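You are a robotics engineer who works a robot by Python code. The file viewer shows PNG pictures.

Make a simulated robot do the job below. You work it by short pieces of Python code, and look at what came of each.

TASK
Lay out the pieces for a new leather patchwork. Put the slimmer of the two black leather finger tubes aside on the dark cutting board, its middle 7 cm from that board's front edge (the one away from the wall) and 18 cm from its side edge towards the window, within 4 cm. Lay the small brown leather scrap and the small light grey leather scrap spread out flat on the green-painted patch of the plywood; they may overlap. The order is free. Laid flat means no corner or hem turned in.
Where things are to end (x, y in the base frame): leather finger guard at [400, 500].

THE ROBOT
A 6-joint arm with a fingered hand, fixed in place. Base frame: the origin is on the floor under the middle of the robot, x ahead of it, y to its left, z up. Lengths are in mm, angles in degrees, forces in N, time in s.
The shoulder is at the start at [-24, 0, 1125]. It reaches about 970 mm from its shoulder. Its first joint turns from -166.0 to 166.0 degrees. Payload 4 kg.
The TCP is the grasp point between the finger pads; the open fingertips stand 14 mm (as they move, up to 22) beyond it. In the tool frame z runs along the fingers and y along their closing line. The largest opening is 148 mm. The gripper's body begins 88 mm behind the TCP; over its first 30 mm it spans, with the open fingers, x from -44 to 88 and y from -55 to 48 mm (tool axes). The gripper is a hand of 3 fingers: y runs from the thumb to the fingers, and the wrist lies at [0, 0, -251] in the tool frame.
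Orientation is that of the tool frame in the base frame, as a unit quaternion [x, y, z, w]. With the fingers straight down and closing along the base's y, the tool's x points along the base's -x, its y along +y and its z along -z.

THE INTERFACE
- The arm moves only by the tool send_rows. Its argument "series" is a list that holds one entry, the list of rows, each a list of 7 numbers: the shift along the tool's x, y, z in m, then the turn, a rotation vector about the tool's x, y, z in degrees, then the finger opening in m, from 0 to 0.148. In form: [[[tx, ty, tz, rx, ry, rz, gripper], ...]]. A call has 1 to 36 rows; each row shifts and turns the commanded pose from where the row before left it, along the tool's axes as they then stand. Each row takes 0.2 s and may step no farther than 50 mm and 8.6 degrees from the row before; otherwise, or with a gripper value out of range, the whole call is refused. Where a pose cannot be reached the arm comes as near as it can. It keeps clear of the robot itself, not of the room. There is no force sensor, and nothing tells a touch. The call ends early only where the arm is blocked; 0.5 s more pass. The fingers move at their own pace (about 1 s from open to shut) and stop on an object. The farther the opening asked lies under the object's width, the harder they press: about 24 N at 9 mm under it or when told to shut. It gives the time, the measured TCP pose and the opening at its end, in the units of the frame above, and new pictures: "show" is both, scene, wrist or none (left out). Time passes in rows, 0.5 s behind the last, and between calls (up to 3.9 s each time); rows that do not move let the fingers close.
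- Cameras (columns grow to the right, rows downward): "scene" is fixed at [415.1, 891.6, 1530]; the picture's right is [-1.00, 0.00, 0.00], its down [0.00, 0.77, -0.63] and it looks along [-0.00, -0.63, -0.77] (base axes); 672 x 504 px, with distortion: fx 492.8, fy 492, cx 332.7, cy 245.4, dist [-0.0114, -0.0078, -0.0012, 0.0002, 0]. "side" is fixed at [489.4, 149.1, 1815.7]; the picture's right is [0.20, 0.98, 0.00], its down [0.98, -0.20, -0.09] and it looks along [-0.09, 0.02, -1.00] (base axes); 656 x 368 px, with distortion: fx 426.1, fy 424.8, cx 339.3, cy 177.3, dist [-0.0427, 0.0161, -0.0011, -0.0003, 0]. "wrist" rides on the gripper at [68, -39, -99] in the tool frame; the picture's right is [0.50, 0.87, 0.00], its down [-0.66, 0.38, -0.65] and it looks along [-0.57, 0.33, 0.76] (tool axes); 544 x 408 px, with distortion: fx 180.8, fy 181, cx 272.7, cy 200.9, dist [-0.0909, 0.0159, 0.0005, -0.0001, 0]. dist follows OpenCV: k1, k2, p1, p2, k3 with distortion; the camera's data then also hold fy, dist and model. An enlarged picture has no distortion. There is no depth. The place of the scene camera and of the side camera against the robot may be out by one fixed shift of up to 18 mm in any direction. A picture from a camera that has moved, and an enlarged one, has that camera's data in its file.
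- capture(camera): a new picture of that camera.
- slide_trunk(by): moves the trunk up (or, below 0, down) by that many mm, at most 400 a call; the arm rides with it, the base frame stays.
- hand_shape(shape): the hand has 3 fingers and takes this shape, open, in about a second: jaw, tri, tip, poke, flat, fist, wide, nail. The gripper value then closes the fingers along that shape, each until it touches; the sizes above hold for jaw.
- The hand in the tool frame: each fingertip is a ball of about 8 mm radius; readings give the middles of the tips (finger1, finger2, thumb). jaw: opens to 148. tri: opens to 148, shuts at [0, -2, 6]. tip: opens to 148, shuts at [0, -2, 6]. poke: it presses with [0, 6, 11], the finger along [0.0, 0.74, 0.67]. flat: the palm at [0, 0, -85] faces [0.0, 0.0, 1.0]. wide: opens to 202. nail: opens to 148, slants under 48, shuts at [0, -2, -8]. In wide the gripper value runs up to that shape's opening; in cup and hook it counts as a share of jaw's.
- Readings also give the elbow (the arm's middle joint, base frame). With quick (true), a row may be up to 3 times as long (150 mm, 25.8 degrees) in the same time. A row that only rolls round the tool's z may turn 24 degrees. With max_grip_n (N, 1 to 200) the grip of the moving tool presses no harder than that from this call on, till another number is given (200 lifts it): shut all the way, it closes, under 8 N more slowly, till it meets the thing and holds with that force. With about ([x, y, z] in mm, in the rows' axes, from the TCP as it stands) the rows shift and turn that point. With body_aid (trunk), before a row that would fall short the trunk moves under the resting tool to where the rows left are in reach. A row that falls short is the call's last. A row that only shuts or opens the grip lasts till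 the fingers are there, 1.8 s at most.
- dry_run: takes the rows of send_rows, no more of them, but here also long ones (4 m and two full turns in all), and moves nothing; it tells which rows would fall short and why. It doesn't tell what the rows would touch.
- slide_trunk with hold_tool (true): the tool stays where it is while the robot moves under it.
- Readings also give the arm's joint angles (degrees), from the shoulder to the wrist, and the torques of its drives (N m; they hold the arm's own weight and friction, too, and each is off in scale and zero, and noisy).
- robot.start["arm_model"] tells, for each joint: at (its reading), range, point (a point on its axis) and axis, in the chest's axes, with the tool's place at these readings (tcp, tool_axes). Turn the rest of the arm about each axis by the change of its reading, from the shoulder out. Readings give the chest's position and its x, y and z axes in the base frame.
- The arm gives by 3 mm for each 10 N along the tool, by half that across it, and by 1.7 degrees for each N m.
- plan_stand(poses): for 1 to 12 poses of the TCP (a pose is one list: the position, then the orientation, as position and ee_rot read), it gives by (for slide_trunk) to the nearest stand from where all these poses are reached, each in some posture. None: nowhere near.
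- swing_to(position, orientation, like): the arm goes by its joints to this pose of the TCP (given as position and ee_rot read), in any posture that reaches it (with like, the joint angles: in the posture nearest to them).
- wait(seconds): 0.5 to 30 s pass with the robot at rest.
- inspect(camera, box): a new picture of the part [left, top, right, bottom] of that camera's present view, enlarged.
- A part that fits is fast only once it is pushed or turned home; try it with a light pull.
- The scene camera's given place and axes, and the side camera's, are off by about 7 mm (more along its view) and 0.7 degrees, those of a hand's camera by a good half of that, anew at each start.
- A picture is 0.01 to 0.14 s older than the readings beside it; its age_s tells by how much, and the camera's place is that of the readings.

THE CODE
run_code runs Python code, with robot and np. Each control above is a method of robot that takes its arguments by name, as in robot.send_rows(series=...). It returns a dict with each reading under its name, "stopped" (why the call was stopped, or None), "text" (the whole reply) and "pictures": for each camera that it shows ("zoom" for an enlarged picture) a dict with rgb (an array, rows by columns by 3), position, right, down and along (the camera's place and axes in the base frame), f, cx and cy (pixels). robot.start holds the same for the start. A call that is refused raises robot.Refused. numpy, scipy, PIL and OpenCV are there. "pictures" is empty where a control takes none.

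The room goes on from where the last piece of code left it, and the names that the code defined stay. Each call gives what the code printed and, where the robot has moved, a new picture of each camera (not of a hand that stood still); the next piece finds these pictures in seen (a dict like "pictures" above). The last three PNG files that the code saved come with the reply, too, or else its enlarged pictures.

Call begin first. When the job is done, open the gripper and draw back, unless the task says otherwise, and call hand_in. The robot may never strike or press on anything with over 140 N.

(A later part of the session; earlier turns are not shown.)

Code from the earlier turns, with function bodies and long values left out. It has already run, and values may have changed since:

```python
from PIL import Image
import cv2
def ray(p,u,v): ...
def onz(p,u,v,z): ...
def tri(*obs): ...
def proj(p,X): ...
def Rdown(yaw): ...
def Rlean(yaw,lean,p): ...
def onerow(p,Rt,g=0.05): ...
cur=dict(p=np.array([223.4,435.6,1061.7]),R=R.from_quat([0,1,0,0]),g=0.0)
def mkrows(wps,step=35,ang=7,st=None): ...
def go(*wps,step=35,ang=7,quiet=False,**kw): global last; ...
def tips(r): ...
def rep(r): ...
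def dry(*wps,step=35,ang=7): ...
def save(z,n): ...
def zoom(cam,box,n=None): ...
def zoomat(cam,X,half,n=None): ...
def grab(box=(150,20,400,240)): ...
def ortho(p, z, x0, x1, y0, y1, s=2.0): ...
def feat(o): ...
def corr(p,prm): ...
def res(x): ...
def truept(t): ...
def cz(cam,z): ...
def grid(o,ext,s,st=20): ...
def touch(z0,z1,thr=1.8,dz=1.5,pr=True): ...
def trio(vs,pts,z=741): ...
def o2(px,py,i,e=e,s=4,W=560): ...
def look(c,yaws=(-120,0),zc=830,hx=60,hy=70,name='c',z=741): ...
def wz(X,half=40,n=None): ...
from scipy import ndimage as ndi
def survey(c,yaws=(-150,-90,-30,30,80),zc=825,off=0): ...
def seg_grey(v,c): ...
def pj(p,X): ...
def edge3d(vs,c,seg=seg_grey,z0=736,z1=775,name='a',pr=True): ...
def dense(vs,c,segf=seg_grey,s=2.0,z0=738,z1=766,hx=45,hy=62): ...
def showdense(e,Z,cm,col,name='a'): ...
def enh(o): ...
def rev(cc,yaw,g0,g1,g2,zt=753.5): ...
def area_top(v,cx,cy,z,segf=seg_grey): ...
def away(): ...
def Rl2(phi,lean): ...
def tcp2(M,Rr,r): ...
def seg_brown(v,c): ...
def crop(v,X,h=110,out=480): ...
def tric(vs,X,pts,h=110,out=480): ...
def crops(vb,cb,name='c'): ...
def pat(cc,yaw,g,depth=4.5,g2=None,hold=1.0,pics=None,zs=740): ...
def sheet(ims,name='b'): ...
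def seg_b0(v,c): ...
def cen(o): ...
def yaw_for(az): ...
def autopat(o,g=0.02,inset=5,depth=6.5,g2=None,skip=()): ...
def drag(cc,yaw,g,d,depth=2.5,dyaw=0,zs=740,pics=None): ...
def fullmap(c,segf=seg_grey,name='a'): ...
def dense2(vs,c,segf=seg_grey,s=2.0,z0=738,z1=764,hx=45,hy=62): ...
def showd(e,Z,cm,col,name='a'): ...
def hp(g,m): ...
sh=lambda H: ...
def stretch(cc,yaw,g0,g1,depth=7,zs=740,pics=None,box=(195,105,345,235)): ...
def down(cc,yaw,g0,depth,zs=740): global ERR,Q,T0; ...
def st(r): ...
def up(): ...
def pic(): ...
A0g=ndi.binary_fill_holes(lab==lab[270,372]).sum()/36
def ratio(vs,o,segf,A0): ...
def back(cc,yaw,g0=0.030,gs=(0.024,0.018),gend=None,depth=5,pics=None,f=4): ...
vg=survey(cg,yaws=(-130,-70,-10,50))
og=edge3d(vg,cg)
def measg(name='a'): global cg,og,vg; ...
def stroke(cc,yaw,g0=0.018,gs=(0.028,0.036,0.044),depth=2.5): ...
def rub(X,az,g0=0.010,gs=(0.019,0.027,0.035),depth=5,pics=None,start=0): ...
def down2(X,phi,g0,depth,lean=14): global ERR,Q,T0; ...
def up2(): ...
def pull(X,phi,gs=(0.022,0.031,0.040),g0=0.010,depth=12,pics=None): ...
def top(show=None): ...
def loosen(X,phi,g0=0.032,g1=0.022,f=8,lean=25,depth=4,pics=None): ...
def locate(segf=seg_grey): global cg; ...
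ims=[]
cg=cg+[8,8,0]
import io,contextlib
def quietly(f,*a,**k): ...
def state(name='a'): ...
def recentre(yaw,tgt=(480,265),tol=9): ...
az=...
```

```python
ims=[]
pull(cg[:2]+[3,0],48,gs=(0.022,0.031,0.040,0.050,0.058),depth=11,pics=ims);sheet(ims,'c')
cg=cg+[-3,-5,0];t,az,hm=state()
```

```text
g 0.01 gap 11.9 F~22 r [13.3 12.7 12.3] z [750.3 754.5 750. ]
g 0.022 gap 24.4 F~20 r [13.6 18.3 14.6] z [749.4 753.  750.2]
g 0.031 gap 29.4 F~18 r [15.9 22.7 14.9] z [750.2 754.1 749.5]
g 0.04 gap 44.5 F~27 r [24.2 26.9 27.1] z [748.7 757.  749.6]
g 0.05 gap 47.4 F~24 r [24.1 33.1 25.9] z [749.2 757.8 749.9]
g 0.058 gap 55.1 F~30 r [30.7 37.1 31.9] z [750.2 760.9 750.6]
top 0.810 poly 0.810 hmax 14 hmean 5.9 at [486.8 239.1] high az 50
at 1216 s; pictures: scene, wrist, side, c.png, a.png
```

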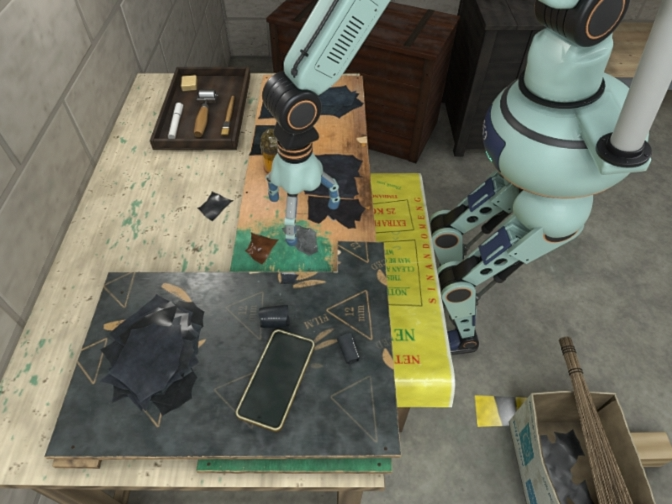

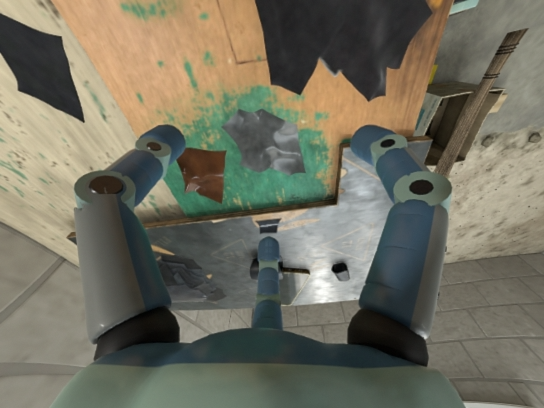

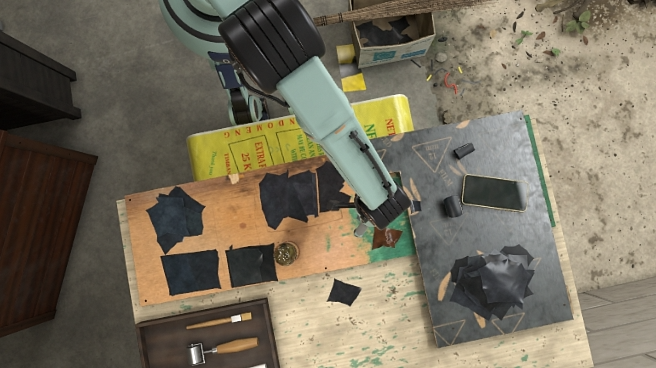

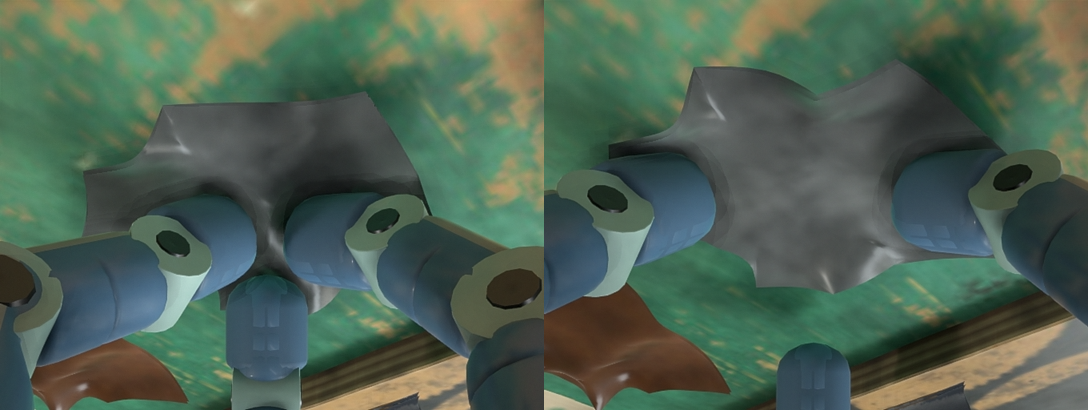

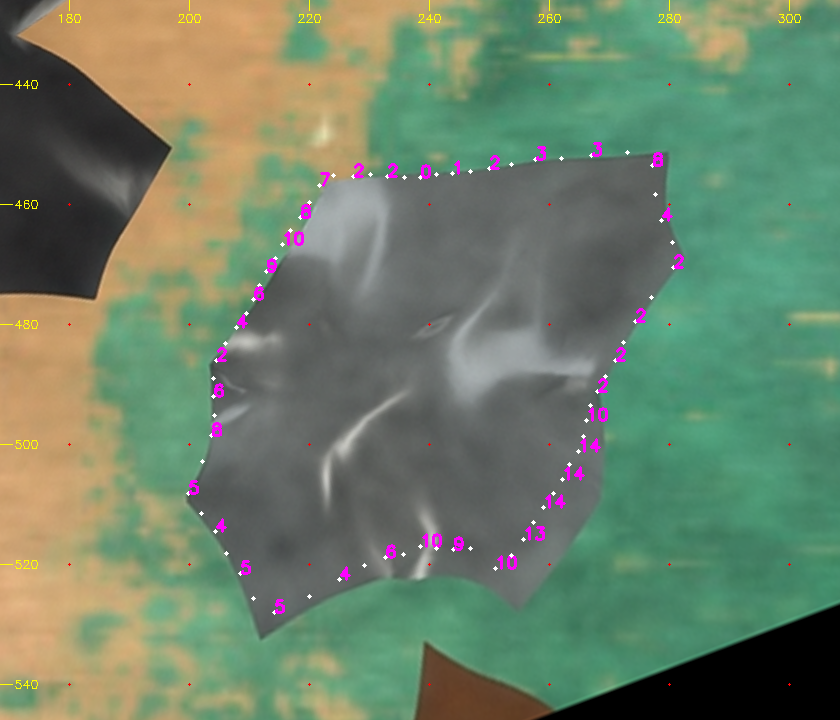

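```python
def rimpat(az,g=0.014,g2=0.024,inset=5,depth=5):
    a=np.degrees(np.arctan2(og[:,1]-cg[1],og[:,0]-cg[0]));k=np.abs((a-az+180)%360-180).argmin()
    d=np.array([np.cos(np.radians(az)),np.sin(np.radians(az))]);r0=7.5+520*g
    quietly(down,tuple(og[k,:2]-d*(inset+r0)),round(yaw_for(az)),g,depth)
    if g2: go(dict(g=g2),quiet=True)
    up()
recentre(round(yaw_for(50)));t,az,hm=state()
for a in (50,5,228,285):
    rimpat(a);print(a,end=' ');t,az,hm=state()
    if np.linalg.norm(cg[:2]-[480,265])>14: recentre(round(yaw_for(az)));t,az,hm=state()
```

```text
top 0.809 poly 0.809 hmax 12 hmean 6.5 at [477.9 264.6] high az 35
50 top 0.809 poly 0.809 hmax 11 hmean 6.4 at [476.7 265. ] high az 231
5 top 0.812 poly 0.805 hmax 12 hmean 7.6 at [475.2 263.7] high az 235
228 top 0.810 poly 0.810 hmax 14 hmean 5.7 at [475.  264.1] high az 16
285 top 0.815 poly 0.813 hmax 13 hmean 5.2 at [474.5 264.8] high az 35
at 1334 s; pictures: scene, wrist, side, a.png
```

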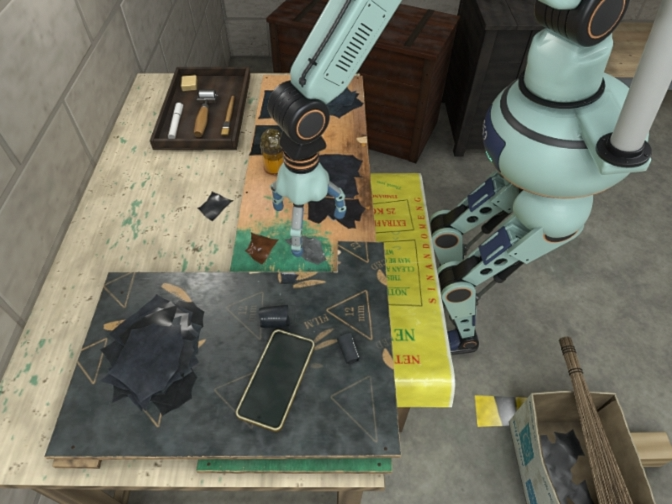

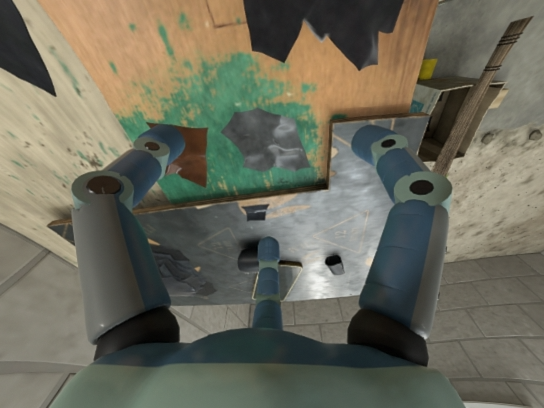

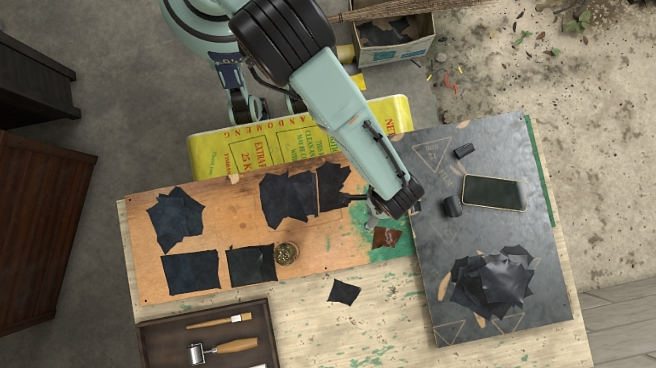

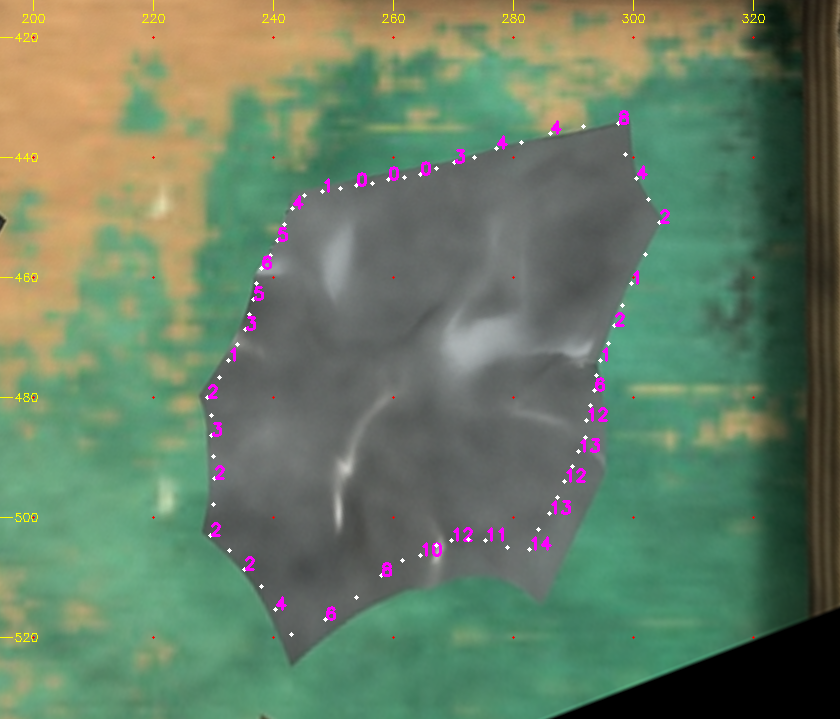

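```python
def pullq(off,phi,gs=(0.022,0.031,0.040),depth=8):
    global cg
    quietly(pull,cg[:2]+off,phi,gs=gs,depth=depth)
    quietly(locate);
    if np.linalg.norm(cg[:2]-[480,265])>12: recentre(round(yaw_for(30)))
    print('pull',off,phi,end=' ');return state()
pullq(np.array([10,-10]),0)
pullq(np.array([8,-10]),-90)
pullq(np.array([-2,2]),-90)
```

```text
pull [ 10 -10] 0 top 0.732 poly 0.742 hmax 16 hmean 5.8 at [480.  266.7] high az 227
pull [  8 -10] -90 top 0.654 poly 0.644 hmax 32 hmean 13.5 at [484.  258.5] high az 130
pull [-2  2] -90 top 0.607 poly 0.590 hmax 31 hmean 13.4 at [476.3 260.2] high az 115
at 1438 s; pictures: scene, wrist, side, a.png
```

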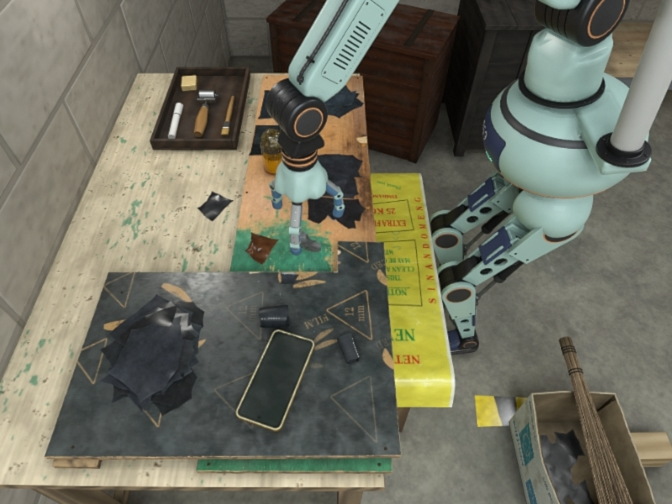

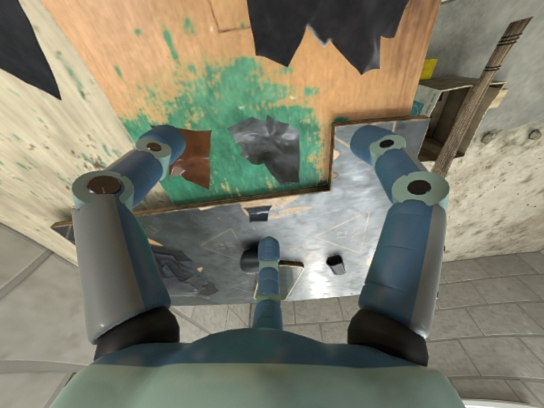

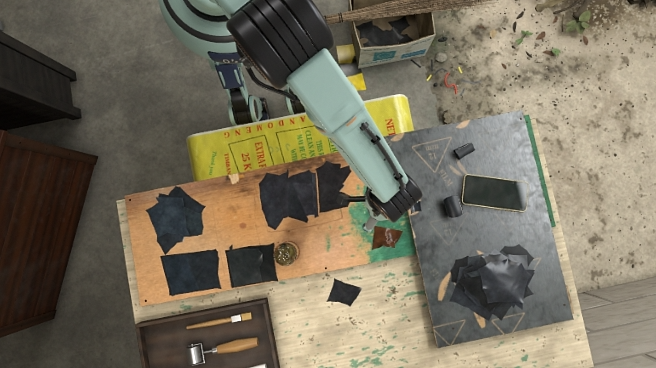

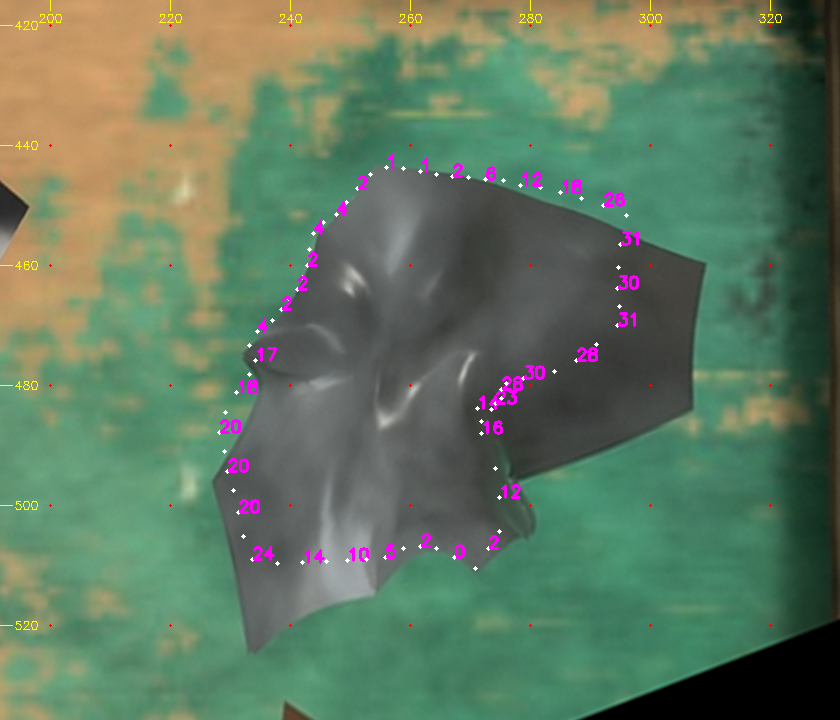

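```python
ims=[np.clip(crop(v,cg+[0,0,8],130).astype(float)*1.35,0,255).astype(np.uint8) for v in vg]
Image.fromarray(np.vstack([np.hstack(ims[:2]),np.hstack(ims[2:4])])).save('a.png')
for v in vg: print(v['position'])
```

```text
[492.5 338.5 927.4]
[417.3 313.9 926.1]
[402.6 237.3 926.3]
[460.9 184.3 925.7]
at 1438 s; pictures: a.png
```

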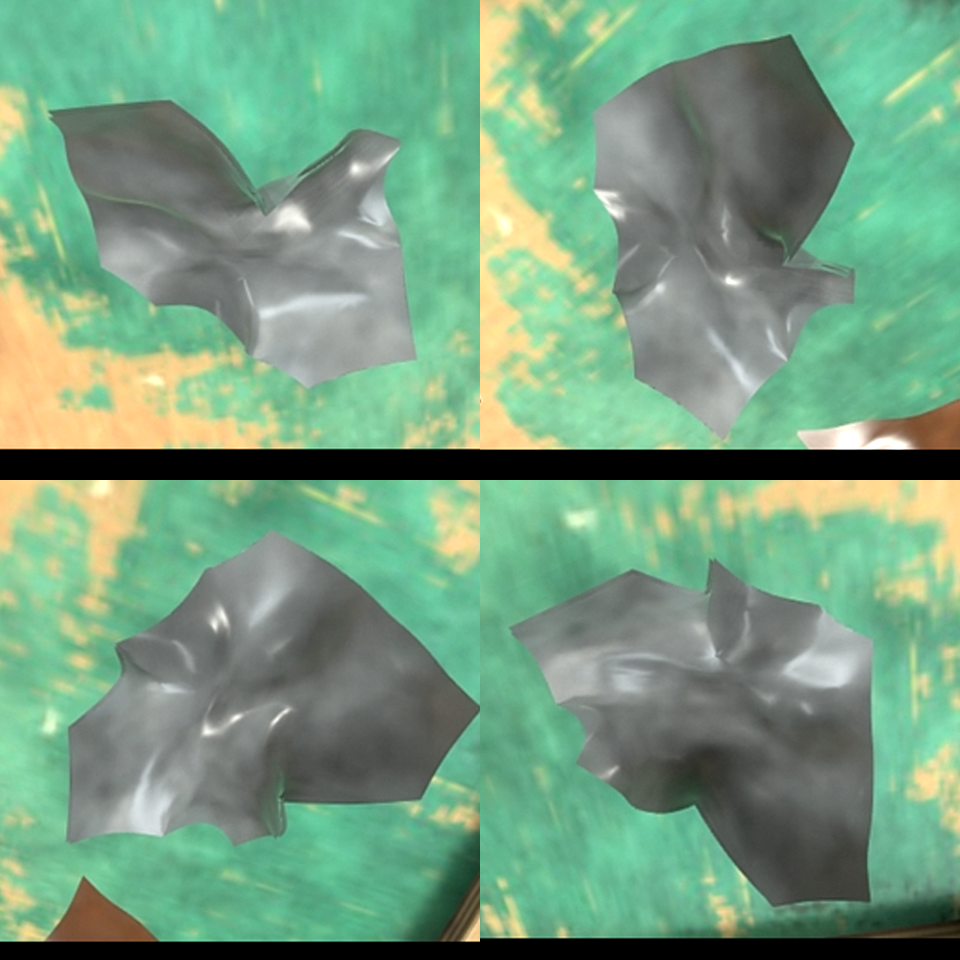

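```python
def setgap(g):
    for i in range(4):
        r=go(dict(g=g,n=2),quiet=True,max_grip_n=200)
        rr=np.linalg.norm(np.array(r['fingertips'])[:,:2],axis=1)
        if np.abs(rr-(7.8+510*g)).max()<2.5: break
    return rr
def down(cc,yaw,g0,depth,zs=740,zt=795):
    global Q,T0,ERR
    go(dict(p=(cur['p'][0],cur['p'][1],max(cur['p'][2],zt))),quiet=True)
    go(dict(p=(*cc,zt),R=Rdown(yaw),g=g0),ang=8.4,quiet=True,max_grip_n=200);rr=setgap(g0)
    r=go(dict(p=(*cc,zt-12)),step=8,quiet=True,max_grip_n=1);ERR=np.array(r['position'])-cur['p']
    Q=np.array([cc[0]-ERR[0],cc[1]-ERR[1]]);T0=r['joint torques'][1]
    r=go(dict(p=(*Q,zs+15-ERR[2]),step=4),dict(p=(*Q,zs+15-ERR[2]-depth),step=1.5),quiet=True);print('air r',rr,end=' ');st(r)
ims=[]
down((477,259),-15,0.020,4,zt=805);ims.append(pic())
for g in (0.029,0.037,0.045):
    r=go(dict(g=g),quiet=True);st(r);ims.append(pic())
up();sheet(ims,'c');t,az,hm=state()
```

```text
air r [17.8 16.4 18.1] g 0.02 gap 21.9 F~10 r [16.6 17.3 17.7] z [750.5 750.8 750.2]
g 0.029 gap 31.1 F~8 r [20.3 20.8 20.7] z [751.5 751.3 751.8]
g 0.037 gap 37.8 F~9 r [24.  23.2 23.6] z [750.9 750.5 750.8]
g 0.045 gap 49.9 F~11 r [31.9 33.  36.8] z [750.2 750.  749.1]
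top 0.654 poly 0.661 hmax 24 hmean 9.3 at [469.2 267.1] high az 315
at 1463 s; pictures: scene, wrist, side, c.png, a.png
```

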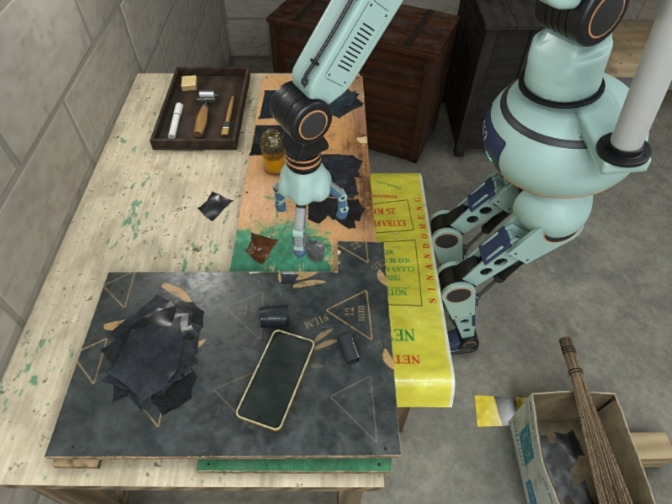

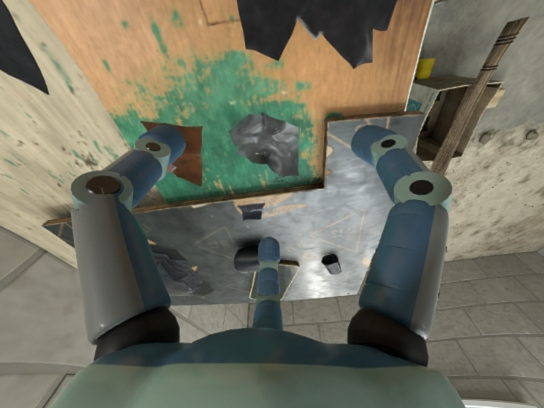

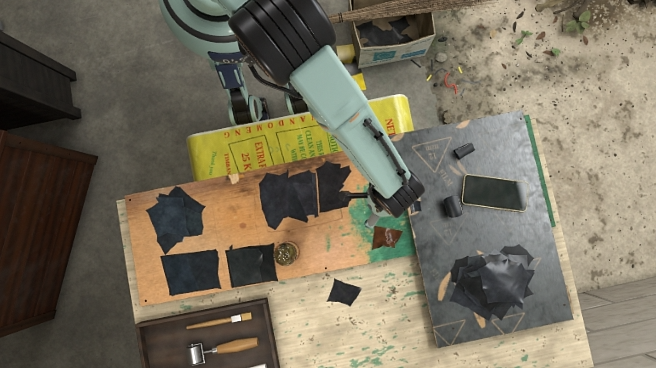

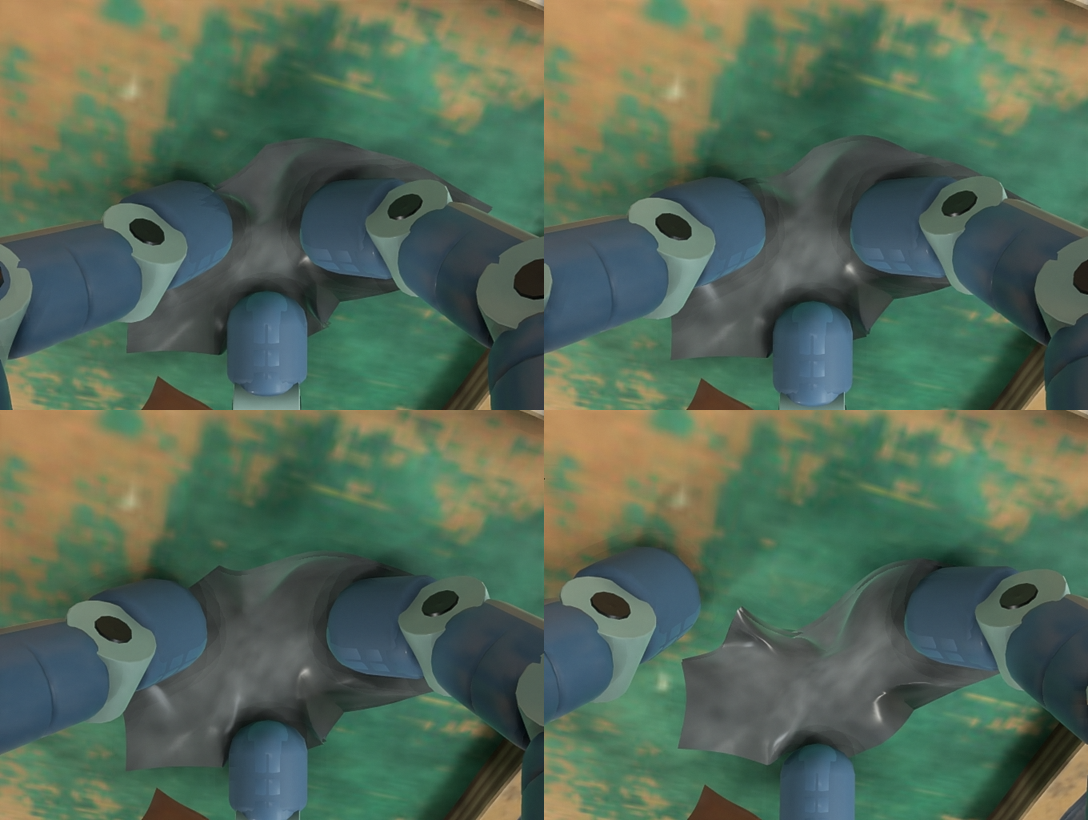

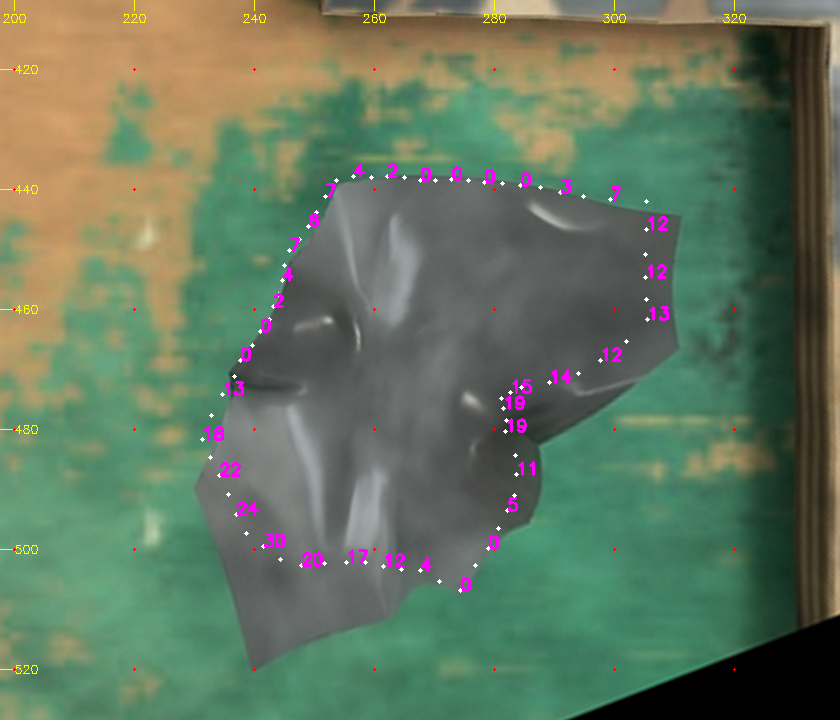

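```python
state('a')
```

```text
top 0.654 poly 0.650 hmax 25 hmean 10.0 at [469.1 267.3] high az 315
at 1478 s; pictures: scene, wrist, side, a.png
```

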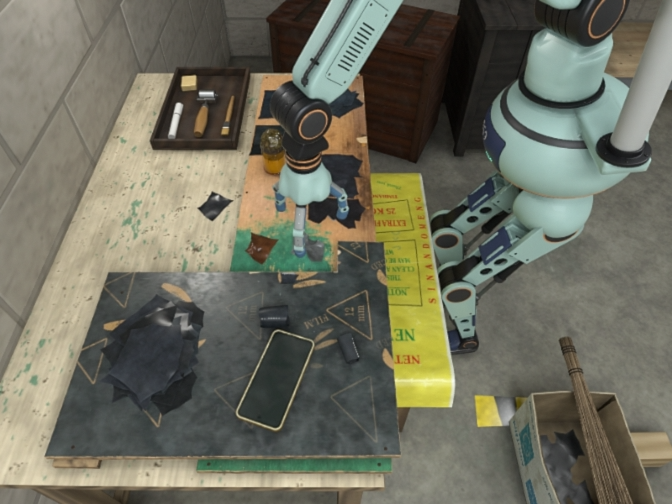

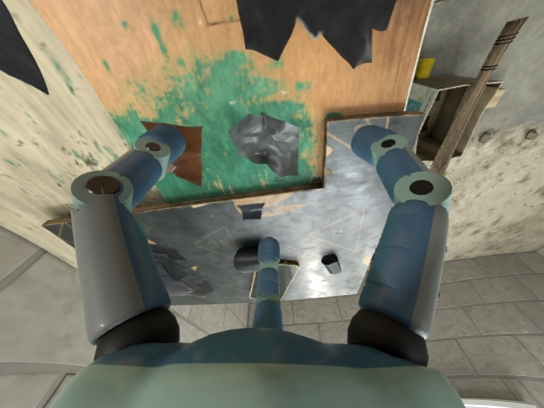

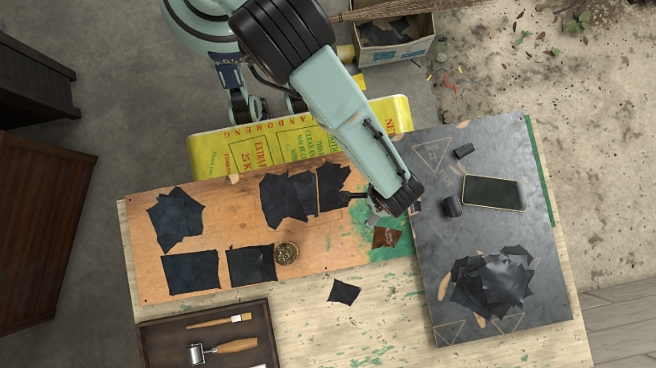

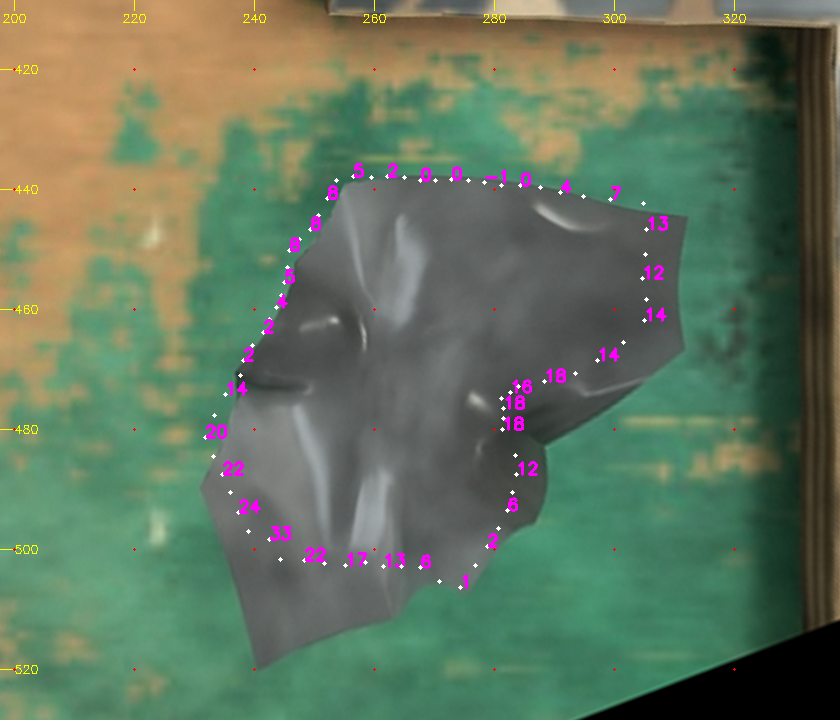

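```python
ims=[crop(v,cg+[0,0,5],h=130,out=560) for v in vg]
Image.fromarray(np.vstack([np.hstack(ims[:2]),np.hstack(ims[2:])])).save('b.png')
z=zoom('scene',(285,225,345,275));Image.fromarray(z['rgb']).save('c.png')
```

```text
at 1478 s; pictures: b.png, c.png
```

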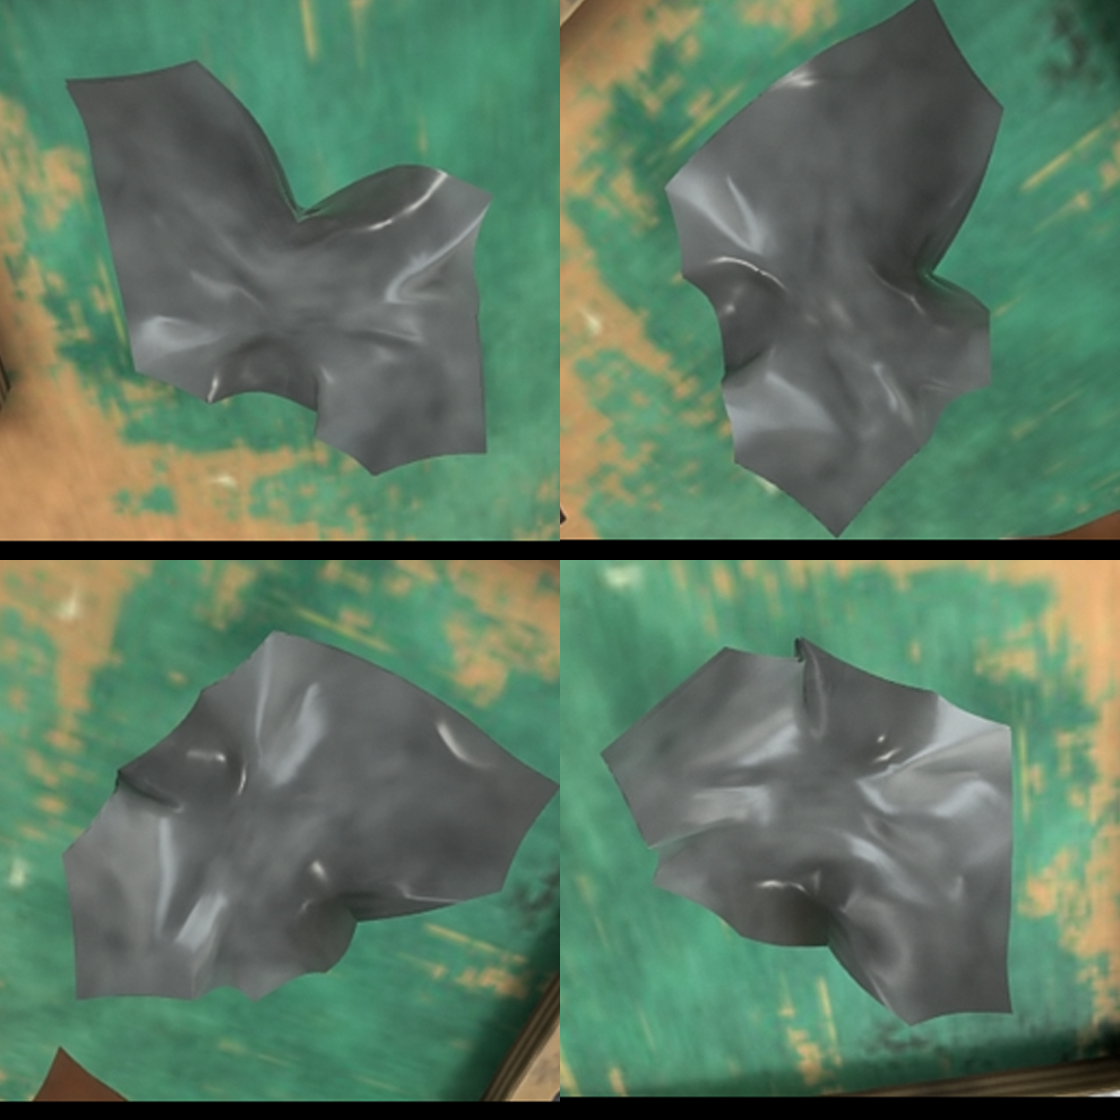

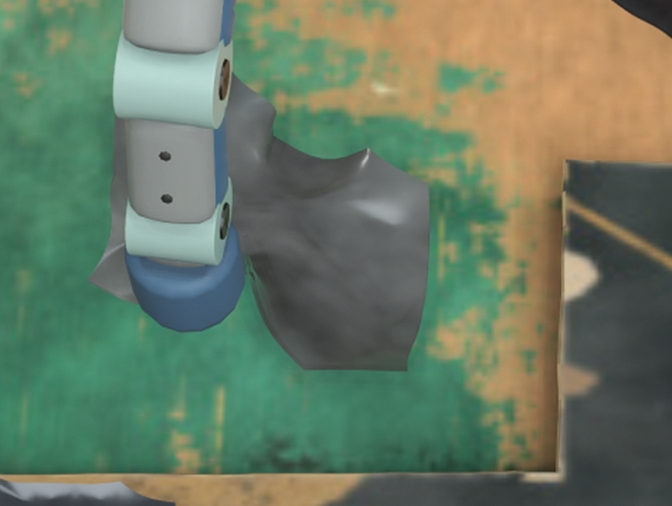

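```python
P=[]
down((472,263),-35,0.016,2.5);P.append(pic())
for g in (0.024,0.032,0.040):
    r=go(dict(g=g),quiet=True);st(r);P.append(pic())
up();sheet(P,'b');state('a')
```

```text
air r [15.8 16.1 14.7] g 0.016 gap 16.3 F~6 r [15.8 16.1 14.7] z [750.1 750.7 750.7]
g 0.024 gap 27.6 F~5 r [20.2 18.2 20.2] z [749.6 748.9 748.1]
g 0.032 gap 32.0 F~5 r [22.  22.4 22.3] z [749.3 748.3 748.7]
g 0.04 gap 44.9 F~5 r [31.8 29.4 32. ] z [749.9 749.8 749.4]
top 0.672 poly 0.652 hmax 26 hmean 9.7 at [477.5 261.4] high az 59
at 1503 s; pictures: scene, wrist, side, b.png, a.png
```

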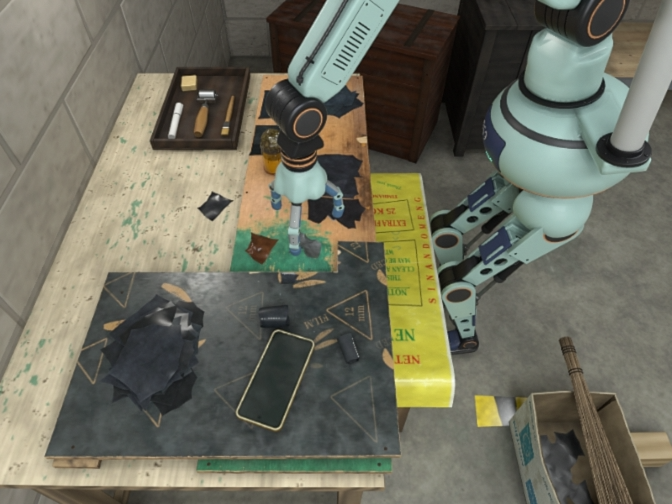

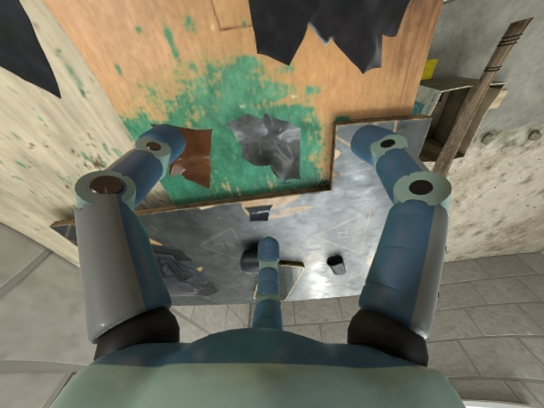

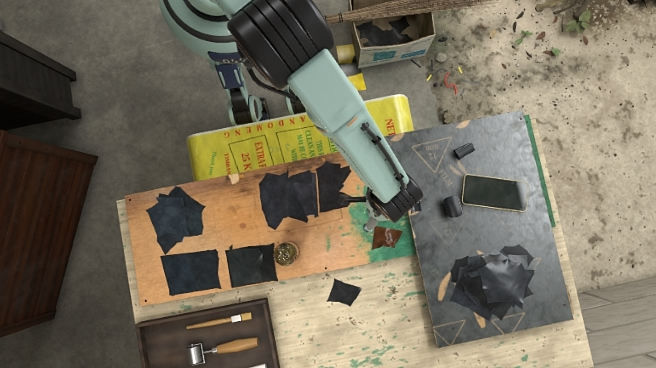

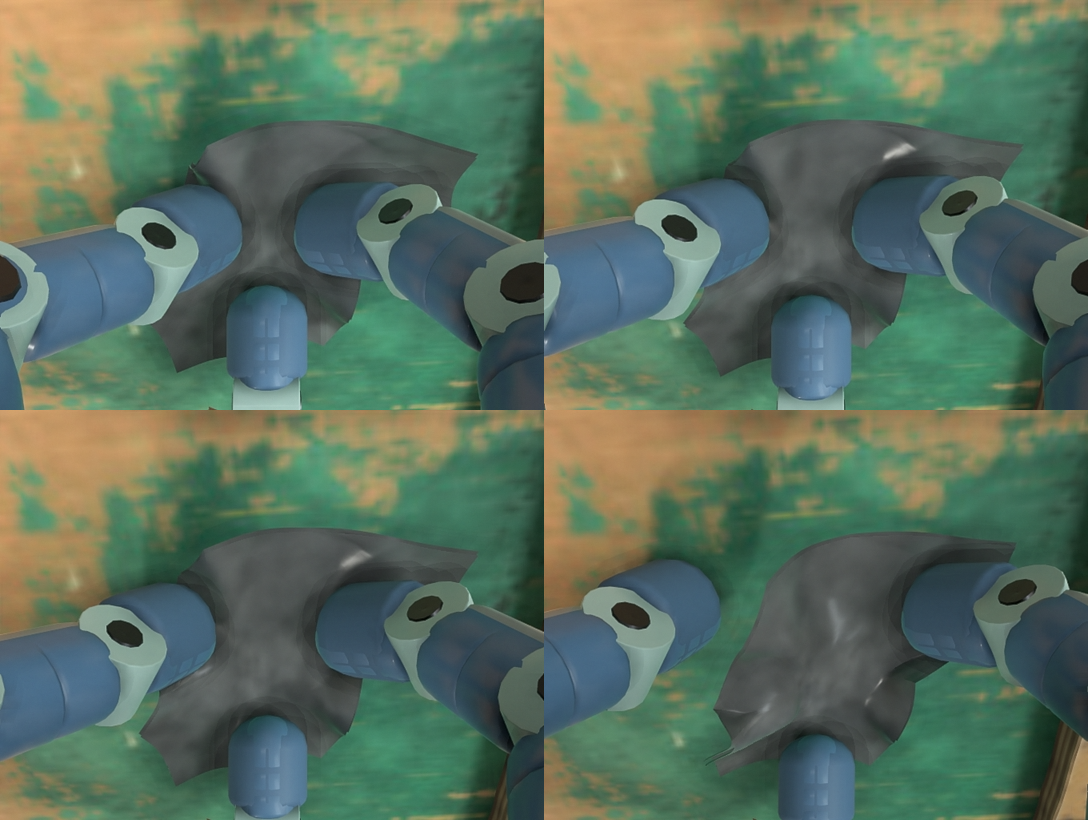

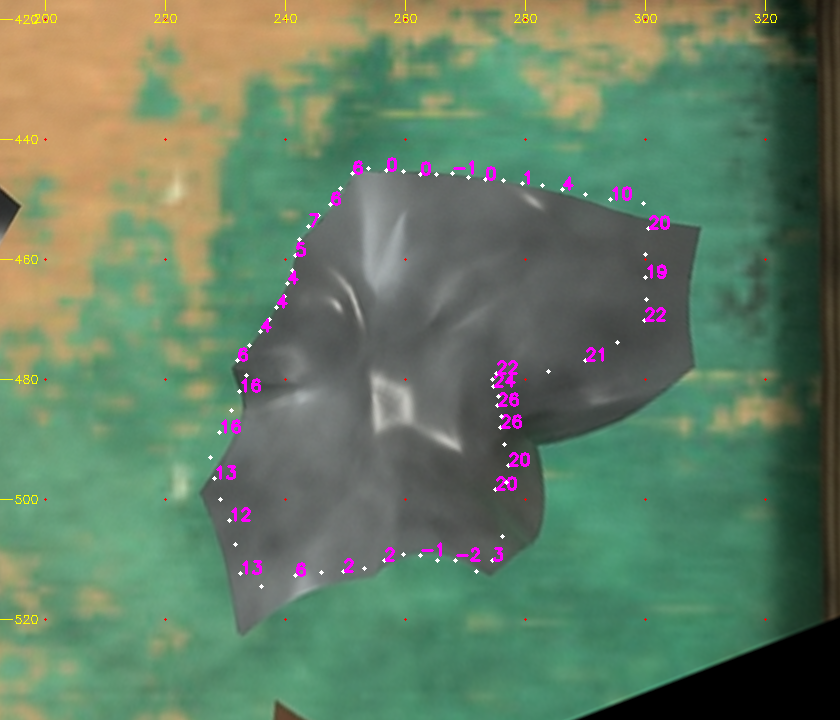

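```python
def views(name='b',vs=None,c=None):
    vs=vs or vg; c=cg if c is None else c
    ims=[np.clip(crop(v,c+[0,0,5],h=135,out=520).astype(float)*1.25,0,255).astype(np.uint8) for v in vs]
    sheet(ims,name)
views()
z=zoom('scene',(280,222,340,272));Image.fromarray(z['rgb']).save('c.png')
```

```text
at 1503 s; pictures: b.png, c.png
```

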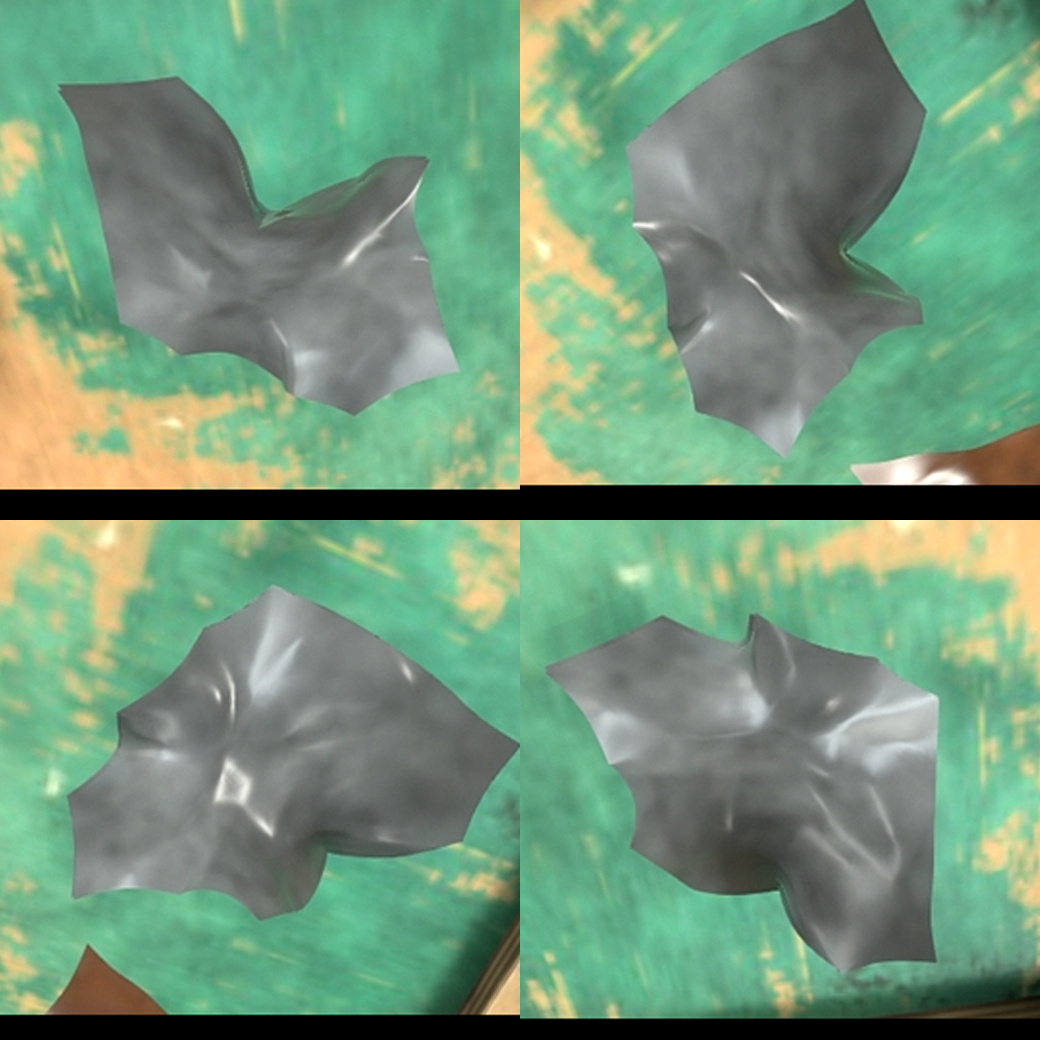

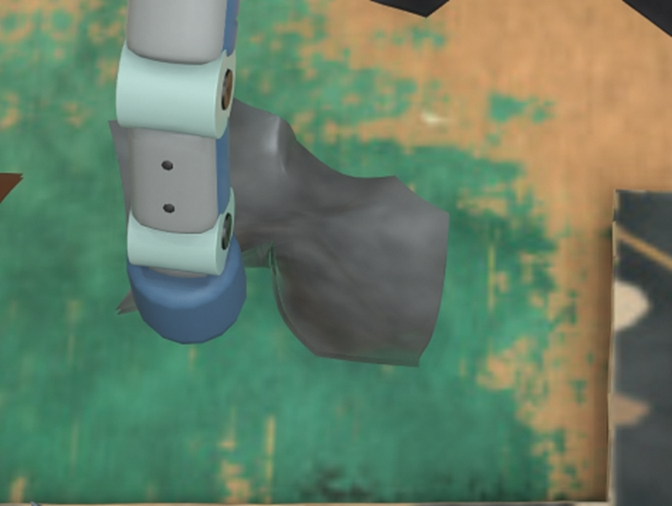

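```python
P=[]
down((477,260),-90,0.016,3.5);P.append(pic())
for g in (0.023,0.030,0.036):
    r=go(dict(g=g),quiet=True);st(r);P.append(pic())
up();sheet(P,'b');state('a')
```

```text
air r [15.7 16.2 15.5] g 0.016 gap 16.2 F~10 r [15.7 16.2 15.5] z [749.4 749.5 749.1]
g 0.023 gap 25.9 F~7 r [17.2 16.9 17. ] z [751.  750.7 751. ]
g 0.03 gap 27.0 F~7 r [17.2 17.5 17.8] z [751.1 750.7 750.7]
g 0.036 gap 40.4 F~9 r [26.2 27.7 27.4] z [750. 750. 750.]
top 0.689 poly 0.677 hmax 20 hmean 9.7 at [478.  264.7] high az 209
at 1529 s; pictures: scene, wrist, side, b.png, a.png
```

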